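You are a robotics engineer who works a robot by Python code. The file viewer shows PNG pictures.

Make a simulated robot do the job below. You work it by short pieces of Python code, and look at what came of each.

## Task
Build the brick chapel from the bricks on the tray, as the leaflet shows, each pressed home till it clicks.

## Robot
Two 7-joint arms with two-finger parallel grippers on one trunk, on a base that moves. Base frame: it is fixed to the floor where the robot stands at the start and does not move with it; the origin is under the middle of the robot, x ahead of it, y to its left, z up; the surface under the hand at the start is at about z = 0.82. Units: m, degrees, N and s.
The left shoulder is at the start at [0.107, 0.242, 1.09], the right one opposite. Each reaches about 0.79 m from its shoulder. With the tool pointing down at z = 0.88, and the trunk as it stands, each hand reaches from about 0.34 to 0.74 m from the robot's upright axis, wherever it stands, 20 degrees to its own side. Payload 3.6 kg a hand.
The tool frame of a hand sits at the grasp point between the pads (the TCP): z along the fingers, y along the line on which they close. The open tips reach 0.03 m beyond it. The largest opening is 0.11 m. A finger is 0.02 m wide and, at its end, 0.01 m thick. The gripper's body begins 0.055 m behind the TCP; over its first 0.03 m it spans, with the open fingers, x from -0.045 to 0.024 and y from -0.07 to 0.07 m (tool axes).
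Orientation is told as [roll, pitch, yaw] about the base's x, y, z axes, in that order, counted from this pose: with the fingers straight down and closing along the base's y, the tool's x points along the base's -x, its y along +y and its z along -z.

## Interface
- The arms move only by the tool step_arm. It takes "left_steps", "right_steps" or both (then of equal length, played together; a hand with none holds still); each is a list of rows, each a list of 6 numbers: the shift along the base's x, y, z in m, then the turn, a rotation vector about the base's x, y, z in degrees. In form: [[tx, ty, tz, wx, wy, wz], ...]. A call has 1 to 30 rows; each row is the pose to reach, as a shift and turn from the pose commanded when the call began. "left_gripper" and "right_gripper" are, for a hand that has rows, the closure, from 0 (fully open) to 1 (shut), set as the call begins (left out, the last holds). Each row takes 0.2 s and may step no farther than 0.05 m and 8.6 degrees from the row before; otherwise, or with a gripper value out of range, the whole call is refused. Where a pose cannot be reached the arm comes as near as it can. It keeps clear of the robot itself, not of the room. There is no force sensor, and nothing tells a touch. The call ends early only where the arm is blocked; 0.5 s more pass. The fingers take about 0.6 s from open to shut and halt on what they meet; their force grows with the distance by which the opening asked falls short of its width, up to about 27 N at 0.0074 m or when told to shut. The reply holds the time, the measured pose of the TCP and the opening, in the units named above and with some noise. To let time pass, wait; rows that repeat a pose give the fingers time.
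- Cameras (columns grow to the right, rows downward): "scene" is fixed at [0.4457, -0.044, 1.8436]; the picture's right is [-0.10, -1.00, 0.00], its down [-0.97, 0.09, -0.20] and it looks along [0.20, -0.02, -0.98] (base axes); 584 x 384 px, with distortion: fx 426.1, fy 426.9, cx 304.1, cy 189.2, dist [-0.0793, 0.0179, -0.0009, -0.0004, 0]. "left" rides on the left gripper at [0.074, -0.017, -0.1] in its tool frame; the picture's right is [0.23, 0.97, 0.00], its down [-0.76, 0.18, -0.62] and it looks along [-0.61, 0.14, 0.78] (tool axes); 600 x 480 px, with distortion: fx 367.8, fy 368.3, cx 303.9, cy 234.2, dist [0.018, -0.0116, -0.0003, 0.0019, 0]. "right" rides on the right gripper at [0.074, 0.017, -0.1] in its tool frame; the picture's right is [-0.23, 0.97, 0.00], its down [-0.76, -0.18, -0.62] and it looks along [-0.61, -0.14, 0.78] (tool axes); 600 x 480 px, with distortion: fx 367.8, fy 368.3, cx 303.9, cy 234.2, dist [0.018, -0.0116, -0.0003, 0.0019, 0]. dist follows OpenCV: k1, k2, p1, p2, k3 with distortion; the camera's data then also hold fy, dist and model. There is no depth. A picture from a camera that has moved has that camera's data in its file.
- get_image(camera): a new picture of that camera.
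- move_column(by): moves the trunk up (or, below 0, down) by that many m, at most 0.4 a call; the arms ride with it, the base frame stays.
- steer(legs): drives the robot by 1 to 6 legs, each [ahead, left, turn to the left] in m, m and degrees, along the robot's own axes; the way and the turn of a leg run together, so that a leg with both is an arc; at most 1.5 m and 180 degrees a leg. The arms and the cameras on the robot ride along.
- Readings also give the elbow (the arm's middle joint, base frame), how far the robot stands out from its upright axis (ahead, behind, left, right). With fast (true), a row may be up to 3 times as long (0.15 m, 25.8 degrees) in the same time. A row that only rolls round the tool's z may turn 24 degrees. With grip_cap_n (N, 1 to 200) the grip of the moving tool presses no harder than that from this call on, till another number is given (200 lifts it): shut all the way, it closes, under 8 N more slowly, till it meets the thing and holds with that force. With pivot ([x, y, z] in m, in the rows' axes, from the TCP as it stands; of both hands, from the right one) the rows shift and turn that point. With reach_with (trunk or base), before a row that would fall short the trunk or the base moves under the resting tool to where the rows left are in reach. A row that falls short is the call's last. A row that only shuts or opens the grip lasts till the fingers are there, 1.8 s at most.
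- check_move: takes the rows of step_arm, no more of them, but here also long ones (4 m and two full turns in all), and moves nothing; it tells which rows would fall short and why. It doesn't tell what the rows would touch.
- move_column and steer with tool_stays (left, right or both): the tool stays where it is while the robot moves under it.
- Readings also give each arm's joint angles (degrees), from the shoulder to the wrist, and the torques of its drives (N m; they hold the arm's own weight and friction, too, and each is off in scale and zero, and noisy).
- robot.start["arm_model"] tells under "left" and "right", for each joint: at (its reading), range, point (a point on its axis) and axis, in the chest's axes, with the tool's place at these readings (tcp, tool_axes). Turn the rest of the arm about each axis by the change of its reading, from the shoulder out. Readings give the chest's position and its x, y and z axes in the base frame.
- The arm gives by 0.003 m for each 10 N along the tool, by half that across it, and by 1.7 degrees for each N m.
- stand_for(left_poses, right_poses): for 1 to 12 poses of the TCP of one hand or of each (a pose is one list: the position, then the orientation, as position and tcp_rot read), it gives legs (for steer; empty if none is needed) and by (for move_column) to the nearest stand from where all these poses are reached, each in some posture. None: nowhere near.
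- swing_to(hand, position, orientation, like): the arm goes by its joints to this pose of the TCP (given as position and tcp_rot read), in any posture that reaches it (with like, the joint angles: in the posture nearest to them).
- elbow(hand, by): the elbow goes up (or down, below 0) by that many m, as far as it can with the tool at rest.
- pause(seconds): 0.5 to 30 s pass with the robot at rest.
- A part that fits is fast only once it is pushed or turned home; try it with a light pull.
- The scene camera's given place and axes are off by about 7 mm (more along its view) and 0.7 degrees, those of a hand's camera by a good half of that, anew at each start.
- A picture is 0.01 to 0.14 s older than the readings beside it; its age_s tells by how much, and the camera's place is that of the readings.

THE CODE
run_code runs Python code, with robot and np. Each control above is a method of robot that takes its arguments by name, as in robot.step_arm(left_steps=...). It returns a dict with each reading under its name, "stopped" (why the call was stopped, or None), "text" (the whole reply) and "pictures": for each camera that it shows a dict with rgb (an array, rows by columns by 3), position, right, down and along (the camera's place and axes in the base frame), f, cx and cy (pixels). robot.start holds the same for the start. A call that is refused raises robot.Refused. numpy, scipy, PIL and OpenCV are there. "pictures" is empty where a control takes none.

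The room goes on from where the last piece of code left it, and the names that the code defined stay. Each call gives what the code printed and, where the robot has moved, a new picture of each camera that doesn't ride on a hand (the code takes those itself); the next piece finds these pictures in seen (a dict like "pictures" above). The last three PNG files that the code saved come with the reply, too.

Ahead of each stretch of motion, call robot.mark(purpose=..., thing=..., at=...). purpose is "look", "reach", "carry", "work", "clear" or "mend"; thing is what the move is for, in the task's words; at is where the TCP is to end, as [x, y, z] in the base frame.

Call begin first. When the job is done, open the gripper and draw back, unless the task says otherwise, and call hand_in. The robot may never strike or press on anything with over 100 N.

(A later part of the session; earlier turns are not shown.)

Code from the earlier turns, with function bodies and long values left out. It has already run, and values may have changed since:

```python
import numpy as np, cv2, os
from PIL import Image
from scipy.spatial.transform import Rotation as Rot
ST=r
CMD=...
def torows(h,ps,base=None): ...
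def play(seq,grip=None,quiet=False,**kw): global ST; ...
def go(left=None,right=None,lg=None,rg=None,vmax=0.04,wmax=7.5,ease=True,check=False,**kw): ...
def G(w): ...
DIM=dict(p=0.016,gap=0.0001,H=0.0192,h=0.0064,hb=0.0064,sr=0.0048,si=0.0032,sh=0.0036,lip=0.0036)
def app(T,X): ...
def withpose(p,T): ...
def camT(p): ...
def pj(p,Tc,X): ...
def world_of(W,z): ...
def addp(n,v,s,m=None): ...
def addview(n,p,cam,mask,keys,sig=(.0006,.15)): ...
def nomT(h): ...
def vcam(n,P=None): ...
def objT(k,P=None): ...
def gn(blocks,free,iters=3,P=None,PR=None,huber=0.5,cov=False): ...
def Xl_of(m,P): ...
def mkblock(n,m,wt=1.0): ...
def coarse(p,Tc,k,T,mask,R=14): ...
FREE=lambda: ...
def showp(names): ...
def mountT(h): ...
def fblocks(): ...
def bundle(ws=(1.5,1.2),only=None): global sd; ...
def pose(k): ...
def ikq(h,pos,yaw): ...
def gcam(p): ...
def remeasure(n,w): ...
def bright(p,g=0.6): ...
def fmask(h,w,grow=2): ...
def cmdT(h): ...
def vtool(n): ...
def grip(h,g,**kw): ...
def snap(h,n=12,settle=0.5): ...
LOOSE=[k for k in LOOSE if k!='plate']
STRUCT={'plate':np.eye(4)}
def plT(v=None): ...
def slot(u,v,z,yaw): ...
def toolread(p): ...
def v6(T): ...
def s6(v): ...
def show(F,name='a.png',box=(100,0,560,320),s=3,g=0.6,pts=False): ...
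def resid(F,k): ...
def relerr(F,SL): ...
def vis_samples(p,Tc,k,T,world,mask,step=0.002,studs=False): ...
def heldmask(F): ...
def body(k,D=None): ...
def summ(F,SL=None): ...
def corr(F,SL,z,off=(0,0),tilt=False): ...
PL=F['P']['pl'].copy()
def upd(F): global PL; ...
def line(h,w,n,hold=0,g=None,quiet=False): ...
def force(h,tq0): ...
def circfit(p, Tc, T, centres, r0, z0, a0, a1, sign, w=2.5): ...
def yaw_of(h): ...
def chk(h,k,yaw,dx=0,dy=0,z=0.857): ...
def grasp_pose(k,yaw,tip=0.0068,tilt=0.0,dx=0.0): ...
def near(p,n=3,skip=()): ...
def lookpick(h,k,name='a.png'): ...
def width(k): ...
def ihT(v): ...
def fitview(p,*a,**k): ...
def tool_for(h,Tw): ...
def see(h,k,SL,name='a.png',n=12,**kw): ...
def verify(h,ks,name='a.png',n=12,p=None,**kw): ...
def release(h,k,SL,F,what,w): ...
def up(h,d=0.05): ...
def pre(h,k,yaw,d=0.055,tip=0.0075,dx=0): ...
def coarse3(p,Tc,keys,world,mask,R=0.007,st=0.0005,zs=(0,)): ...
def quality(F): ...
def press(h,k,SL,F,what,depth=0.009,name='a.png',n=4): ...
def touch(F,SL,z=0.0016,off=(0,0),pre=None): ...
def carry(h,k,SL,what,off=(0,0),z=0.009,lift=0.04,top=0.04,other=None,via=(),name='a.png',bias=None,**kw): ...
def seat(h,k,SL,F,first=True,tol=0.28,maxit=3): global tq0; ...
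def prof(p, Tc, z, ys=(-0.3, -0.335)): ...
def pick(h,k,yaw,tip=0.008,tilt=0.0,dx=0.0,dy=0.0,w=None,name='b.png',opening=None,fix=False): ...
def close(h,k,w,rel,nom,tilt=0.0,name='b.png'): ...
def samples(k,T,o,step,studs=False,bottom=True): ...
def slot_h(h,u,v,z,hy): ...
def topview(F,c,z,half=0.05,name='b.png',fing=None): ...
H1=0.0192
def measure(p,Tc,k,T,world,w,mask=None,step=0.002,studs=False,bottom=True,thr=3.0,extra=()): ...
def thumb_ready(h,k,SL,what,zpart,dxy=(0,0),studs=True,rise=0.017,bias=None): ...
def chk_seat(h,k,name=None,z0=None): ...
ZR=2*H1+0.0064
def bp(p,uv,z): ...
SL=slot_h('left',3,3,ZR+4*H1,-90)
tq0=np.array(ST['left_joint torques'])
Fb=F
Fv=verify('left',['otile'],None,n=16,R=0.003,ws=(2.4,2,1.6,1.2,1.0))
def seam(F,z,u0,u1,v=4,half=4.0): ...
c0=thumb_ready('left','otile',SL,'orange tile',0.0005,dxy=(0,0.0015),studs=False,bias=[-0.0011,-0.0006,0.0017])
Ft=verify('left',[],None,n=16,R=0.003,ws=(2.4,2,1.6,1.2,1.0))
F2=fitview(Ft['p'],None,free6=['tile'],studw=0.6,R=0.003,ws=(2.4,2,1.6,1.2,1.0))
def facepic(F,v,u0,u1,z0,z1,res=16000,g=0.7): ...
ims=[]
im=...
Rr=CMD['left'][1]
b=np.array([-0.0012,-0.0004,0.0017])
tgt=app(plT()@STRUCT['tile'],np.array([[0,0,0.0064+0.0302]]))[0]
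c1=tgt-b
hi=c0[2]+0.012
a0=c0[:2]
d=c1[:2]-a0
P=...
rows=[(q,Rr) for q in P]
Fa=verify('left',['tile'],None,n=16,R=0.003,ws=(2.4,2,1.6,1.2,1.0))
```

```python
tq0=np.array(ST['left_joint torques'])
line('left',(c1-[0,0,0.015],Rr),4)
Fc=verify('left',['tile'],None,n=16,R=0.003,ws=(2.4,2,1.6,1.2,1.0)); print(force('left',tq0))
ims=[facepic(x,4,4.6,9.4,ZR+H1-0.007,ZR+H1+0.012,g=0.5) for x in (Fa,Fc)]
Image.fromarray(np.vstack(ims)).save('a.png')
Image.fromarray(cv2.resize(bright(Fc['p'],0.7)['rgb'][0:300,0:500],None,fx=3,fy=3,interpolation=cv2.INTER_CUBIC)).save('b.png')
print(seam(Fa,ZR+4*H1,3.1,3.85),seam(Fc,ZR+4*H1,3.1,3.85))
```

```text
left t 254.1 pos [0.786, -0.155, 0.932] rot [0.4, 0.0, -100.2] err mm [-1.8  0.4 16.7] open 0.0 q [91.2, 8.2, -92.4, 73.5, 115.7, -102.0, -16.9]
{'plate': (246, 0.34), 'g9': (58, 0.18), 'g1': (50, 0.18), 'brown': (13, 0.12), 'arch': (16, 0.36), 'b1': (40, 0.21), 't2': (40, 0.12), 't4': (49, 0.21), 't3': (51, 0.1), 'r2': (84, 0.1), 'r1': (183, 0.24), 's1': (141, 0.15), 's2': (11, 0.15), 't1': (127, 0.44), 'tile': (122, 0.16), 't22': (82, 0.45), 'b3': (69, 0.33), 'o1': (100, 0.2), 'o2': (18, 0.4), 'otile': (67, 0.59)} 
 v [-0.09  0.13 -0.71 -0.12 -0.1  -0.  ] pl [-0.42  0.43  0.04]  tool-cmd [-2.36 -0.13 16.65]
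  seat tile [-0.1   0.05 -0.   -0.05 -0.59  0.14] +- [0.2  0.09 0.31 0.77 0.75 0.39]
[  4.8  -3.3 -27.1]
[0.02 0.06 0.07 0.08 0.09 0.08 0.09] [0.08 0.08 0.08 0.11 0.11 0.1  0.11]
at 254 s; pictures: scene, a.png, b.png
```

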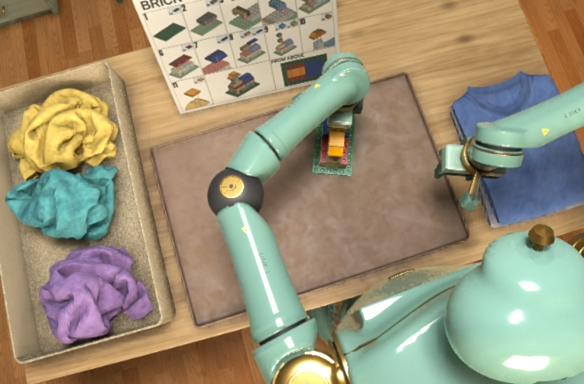

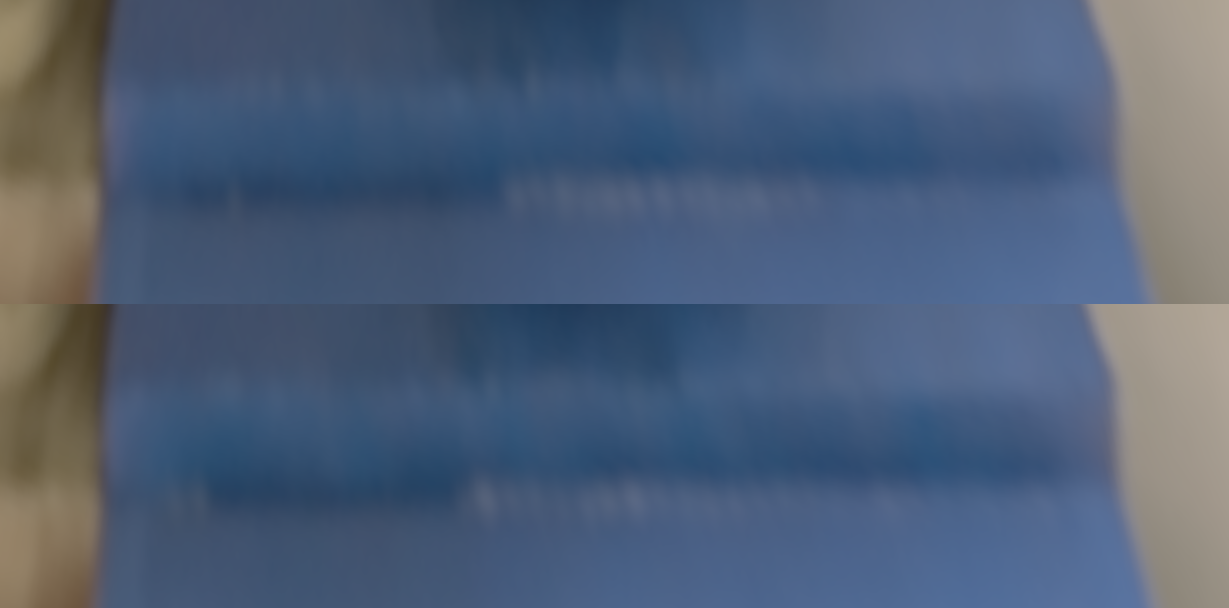

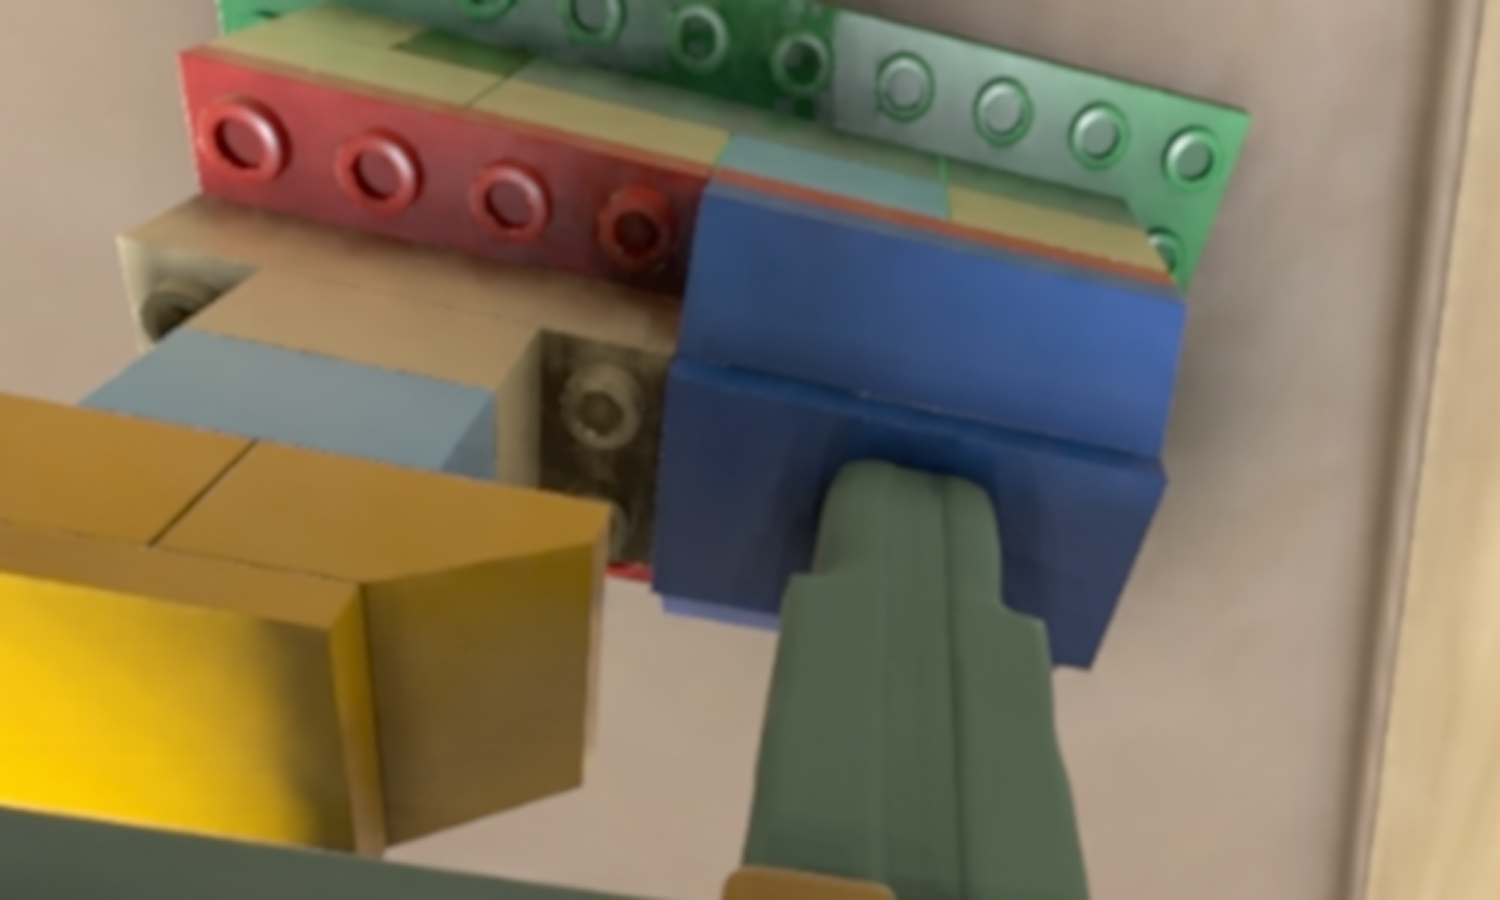

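```python
end=np.array([0.66,0.08,1.04])
robot.mark(purpose='clear',thing='brick chapel',at=list(end))
v=plT()[:3,1]; u=plT()[:3,0]
go(left=[(c1+[0,0,0.004],Rr),(c1+[0,0,0.02]+0.005*v,Rr),(c1+[0,0,0.045]+0.075*v-0.02*u,Rr)])
Fs=verify('left',[],None,n=16)
Image.fromarray(cv2.resize(bright(Fs['p'],0.7)['rgb'][40:330,60:540],None,fx=3.5,fy=3.5,interpolation=cv2.INTER_CUBIC)).save('a.png')
go(left=[(CMD['left'][0]+0.04*v+[0,0,0.015],Rr),(end,Rot.from_euler('z',-70,degrees=True))],lg=G(0.08))
print(ST['left_opening'],ST['right_opening'])
```

```text
left t 255.4 pos [0.7811, -0.0784, 0.9757] rot [0.0, 0.1, -100.3] err mm [-0.3 -0.3  0.4] open 0.0 q [95.9, 20.3, -90.5, 81.6, 122.2, -107.2, -18.9]
{'plate': (538, 0.16), 'g9': (50, 0.16), 'g1': (33, 0.25), 'brown': (18, 0.15), 'arch': (25, 0.3), 't2': (40, 0.19), 't4': (47, 0.3), 't3': (33, 0.24), 'r2': (24, 0.17), 'r1': (164, 0.29), 's1': (31, 0.17), 't1': (109, 0.38), 't22': (69, 0.51), 'b3': (52, 0.15), 'o1': (26, 0.16), 'o2': (62, 0.12), 'otile': (54, 0.62)} 
 v [-0.1  -0.01 -1.86 -0.13 -0.34 -0.  ] pl [ 0.11  0.39 -0.02]  tool-cmd [-1.57 -0.26  1.57]
left t 257.2 pos [0.6592, 0.0811, 1.0412] rot [-0.2, 0.0, -70.3] err mm [-0.8  1.1  1.2] open 0.0802 q [108.5, 56.3, -94.9, 110.5, 133.0, -111.5, 6.0]
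0.0802 0.0545
at 257 s; pictures: scene, a.png
```

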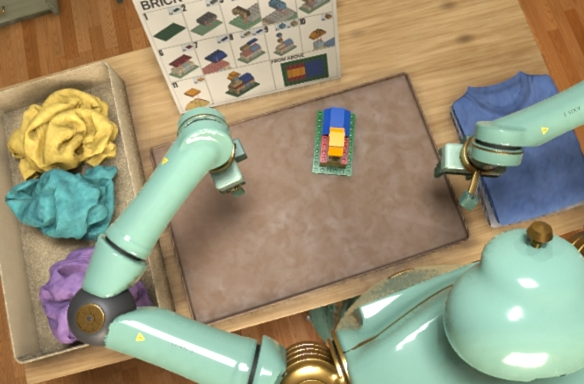

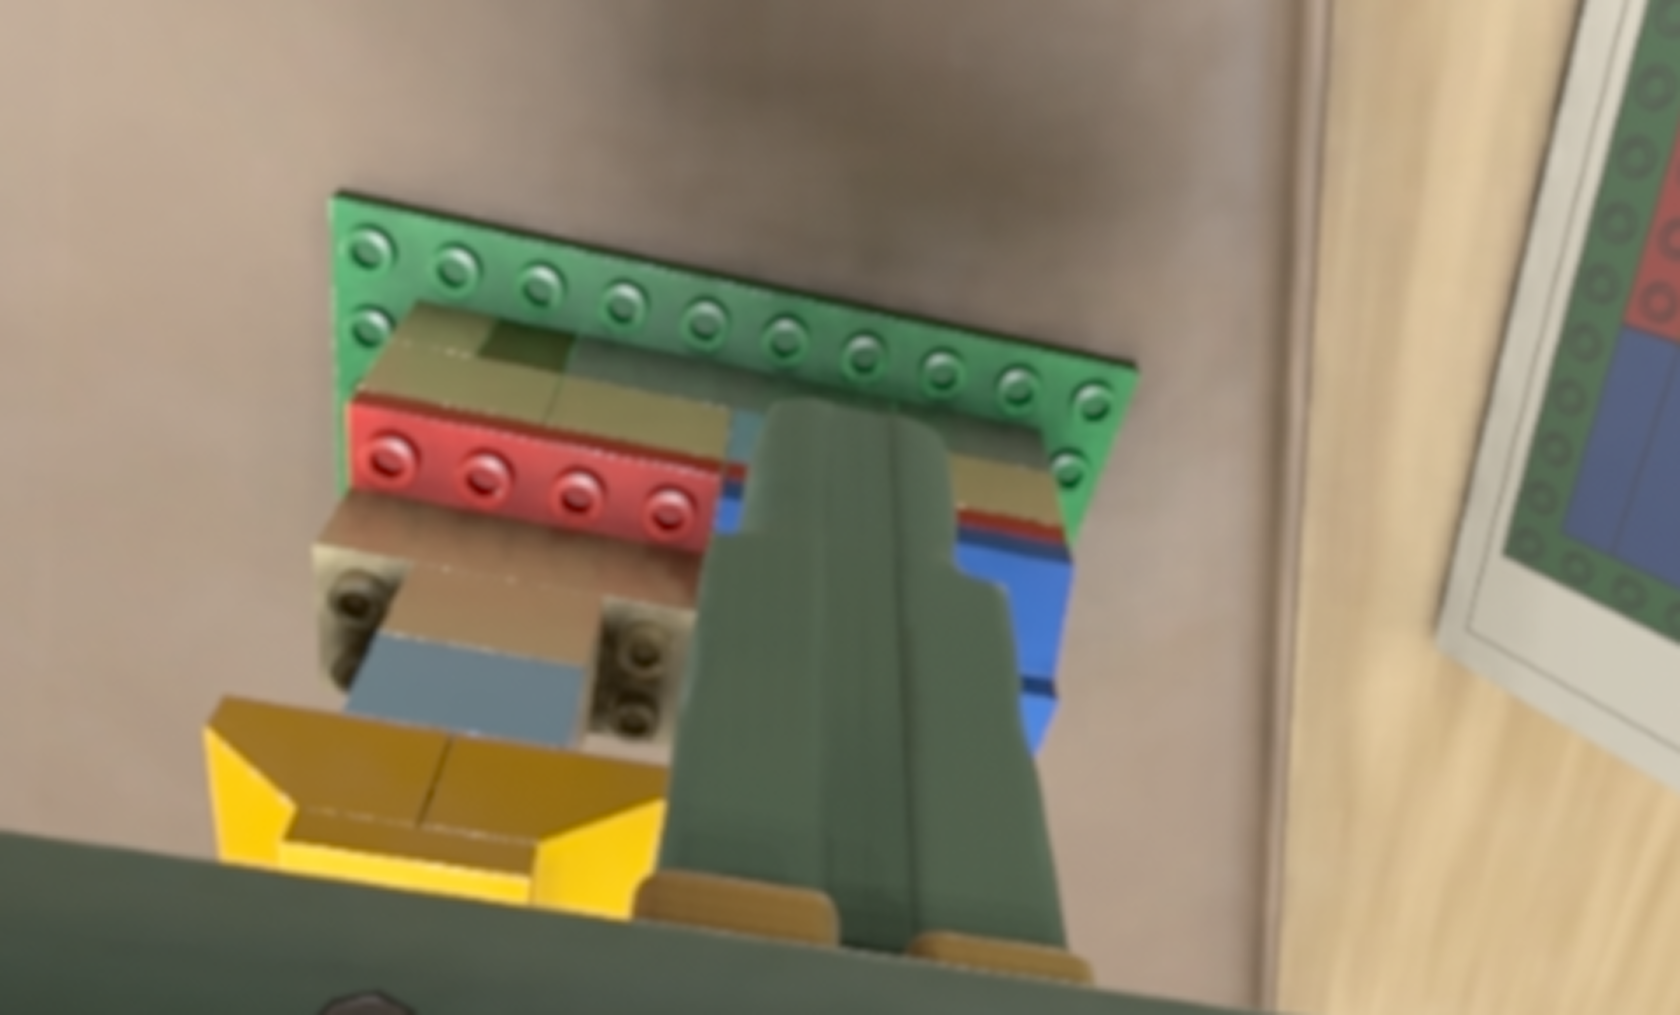

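```python
a=np.mean([robot.get_image(camera='scene')['pictures']['scene']['rgb'].astype(np.float32) for i in range(8)],0).astype(np.uint8)
s0=robot.start['pictures']['scene']['rgb']
Image.fromarray(cv2.resize(np.vstack([s0,a]),None,fx=1.8,fy=1.8,interpolation=cv2.INTER_CUBIC)).save('a.png')
Image.fromarray(cv2.resize(a[40:185,215:370],None,fx=7,fy=7,interpolation=cv2.INTER_LANCZOS4)).save('b.png')
print(LOOSE,list(STRUCT),PL)
```

```text
[] ['plate', 'g9', 'g3', 'g1', 'brown', 'arch', 'b2', 'b1', 't2', 't4', 't3', 'r2', 'r1', 's1', 's2', 't1', 'tile', 't22', 'b3', 'o1', 'o2', 'otile'] [ 0.7545 -0.1498 -0.1783]
at 257 s; pictures: a.png, b.png
```

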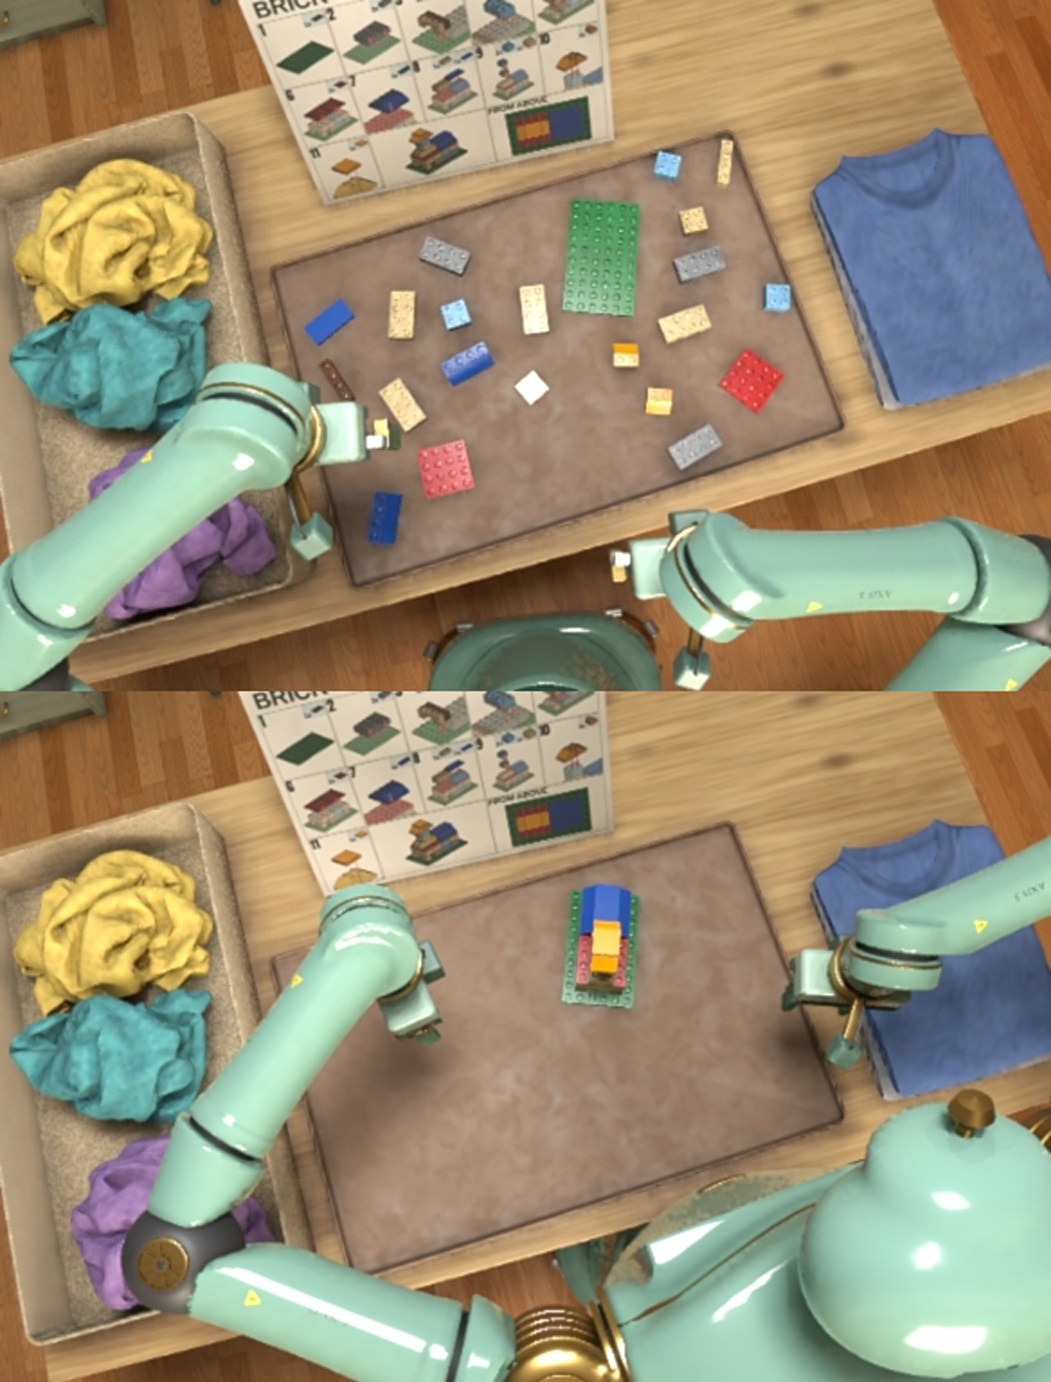

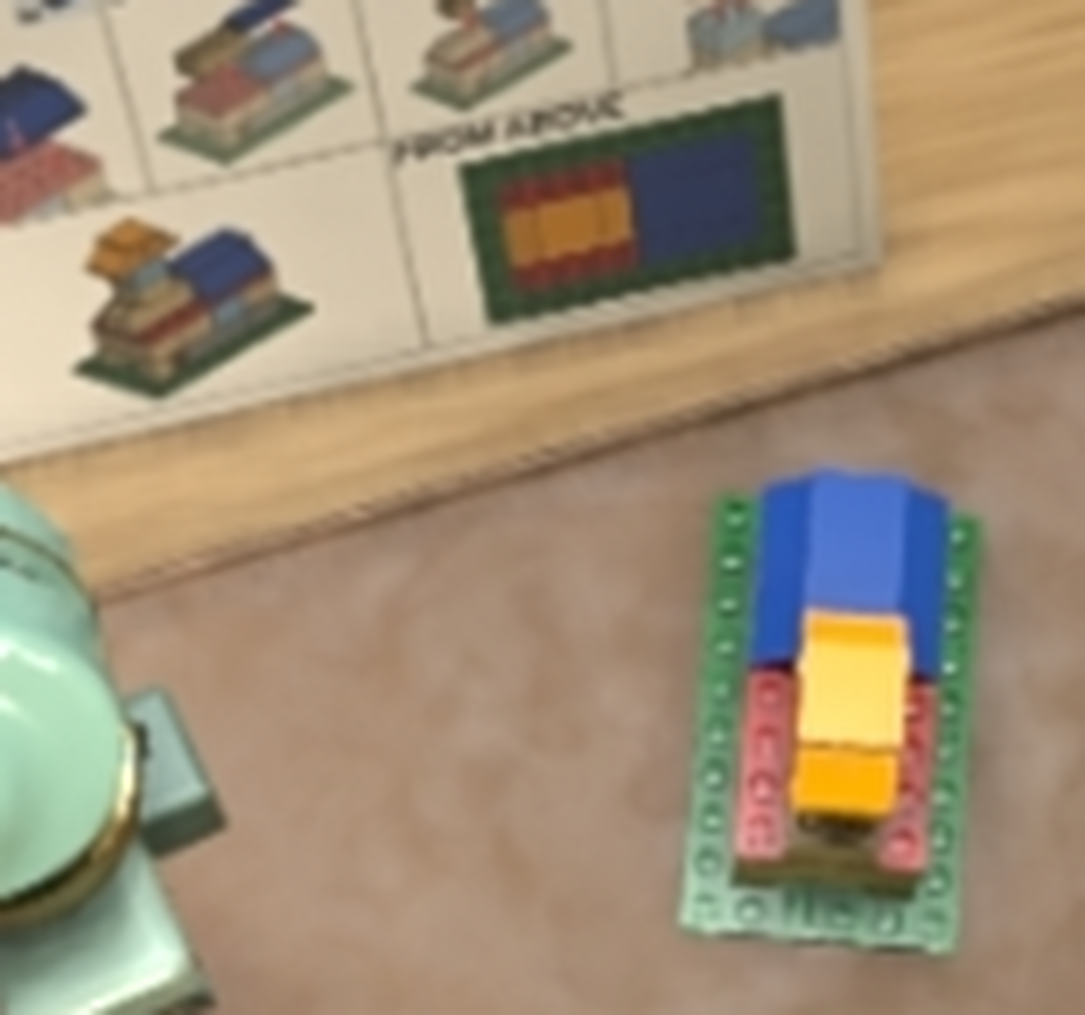

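Request:
hand_in()

```text
Handed in.
```

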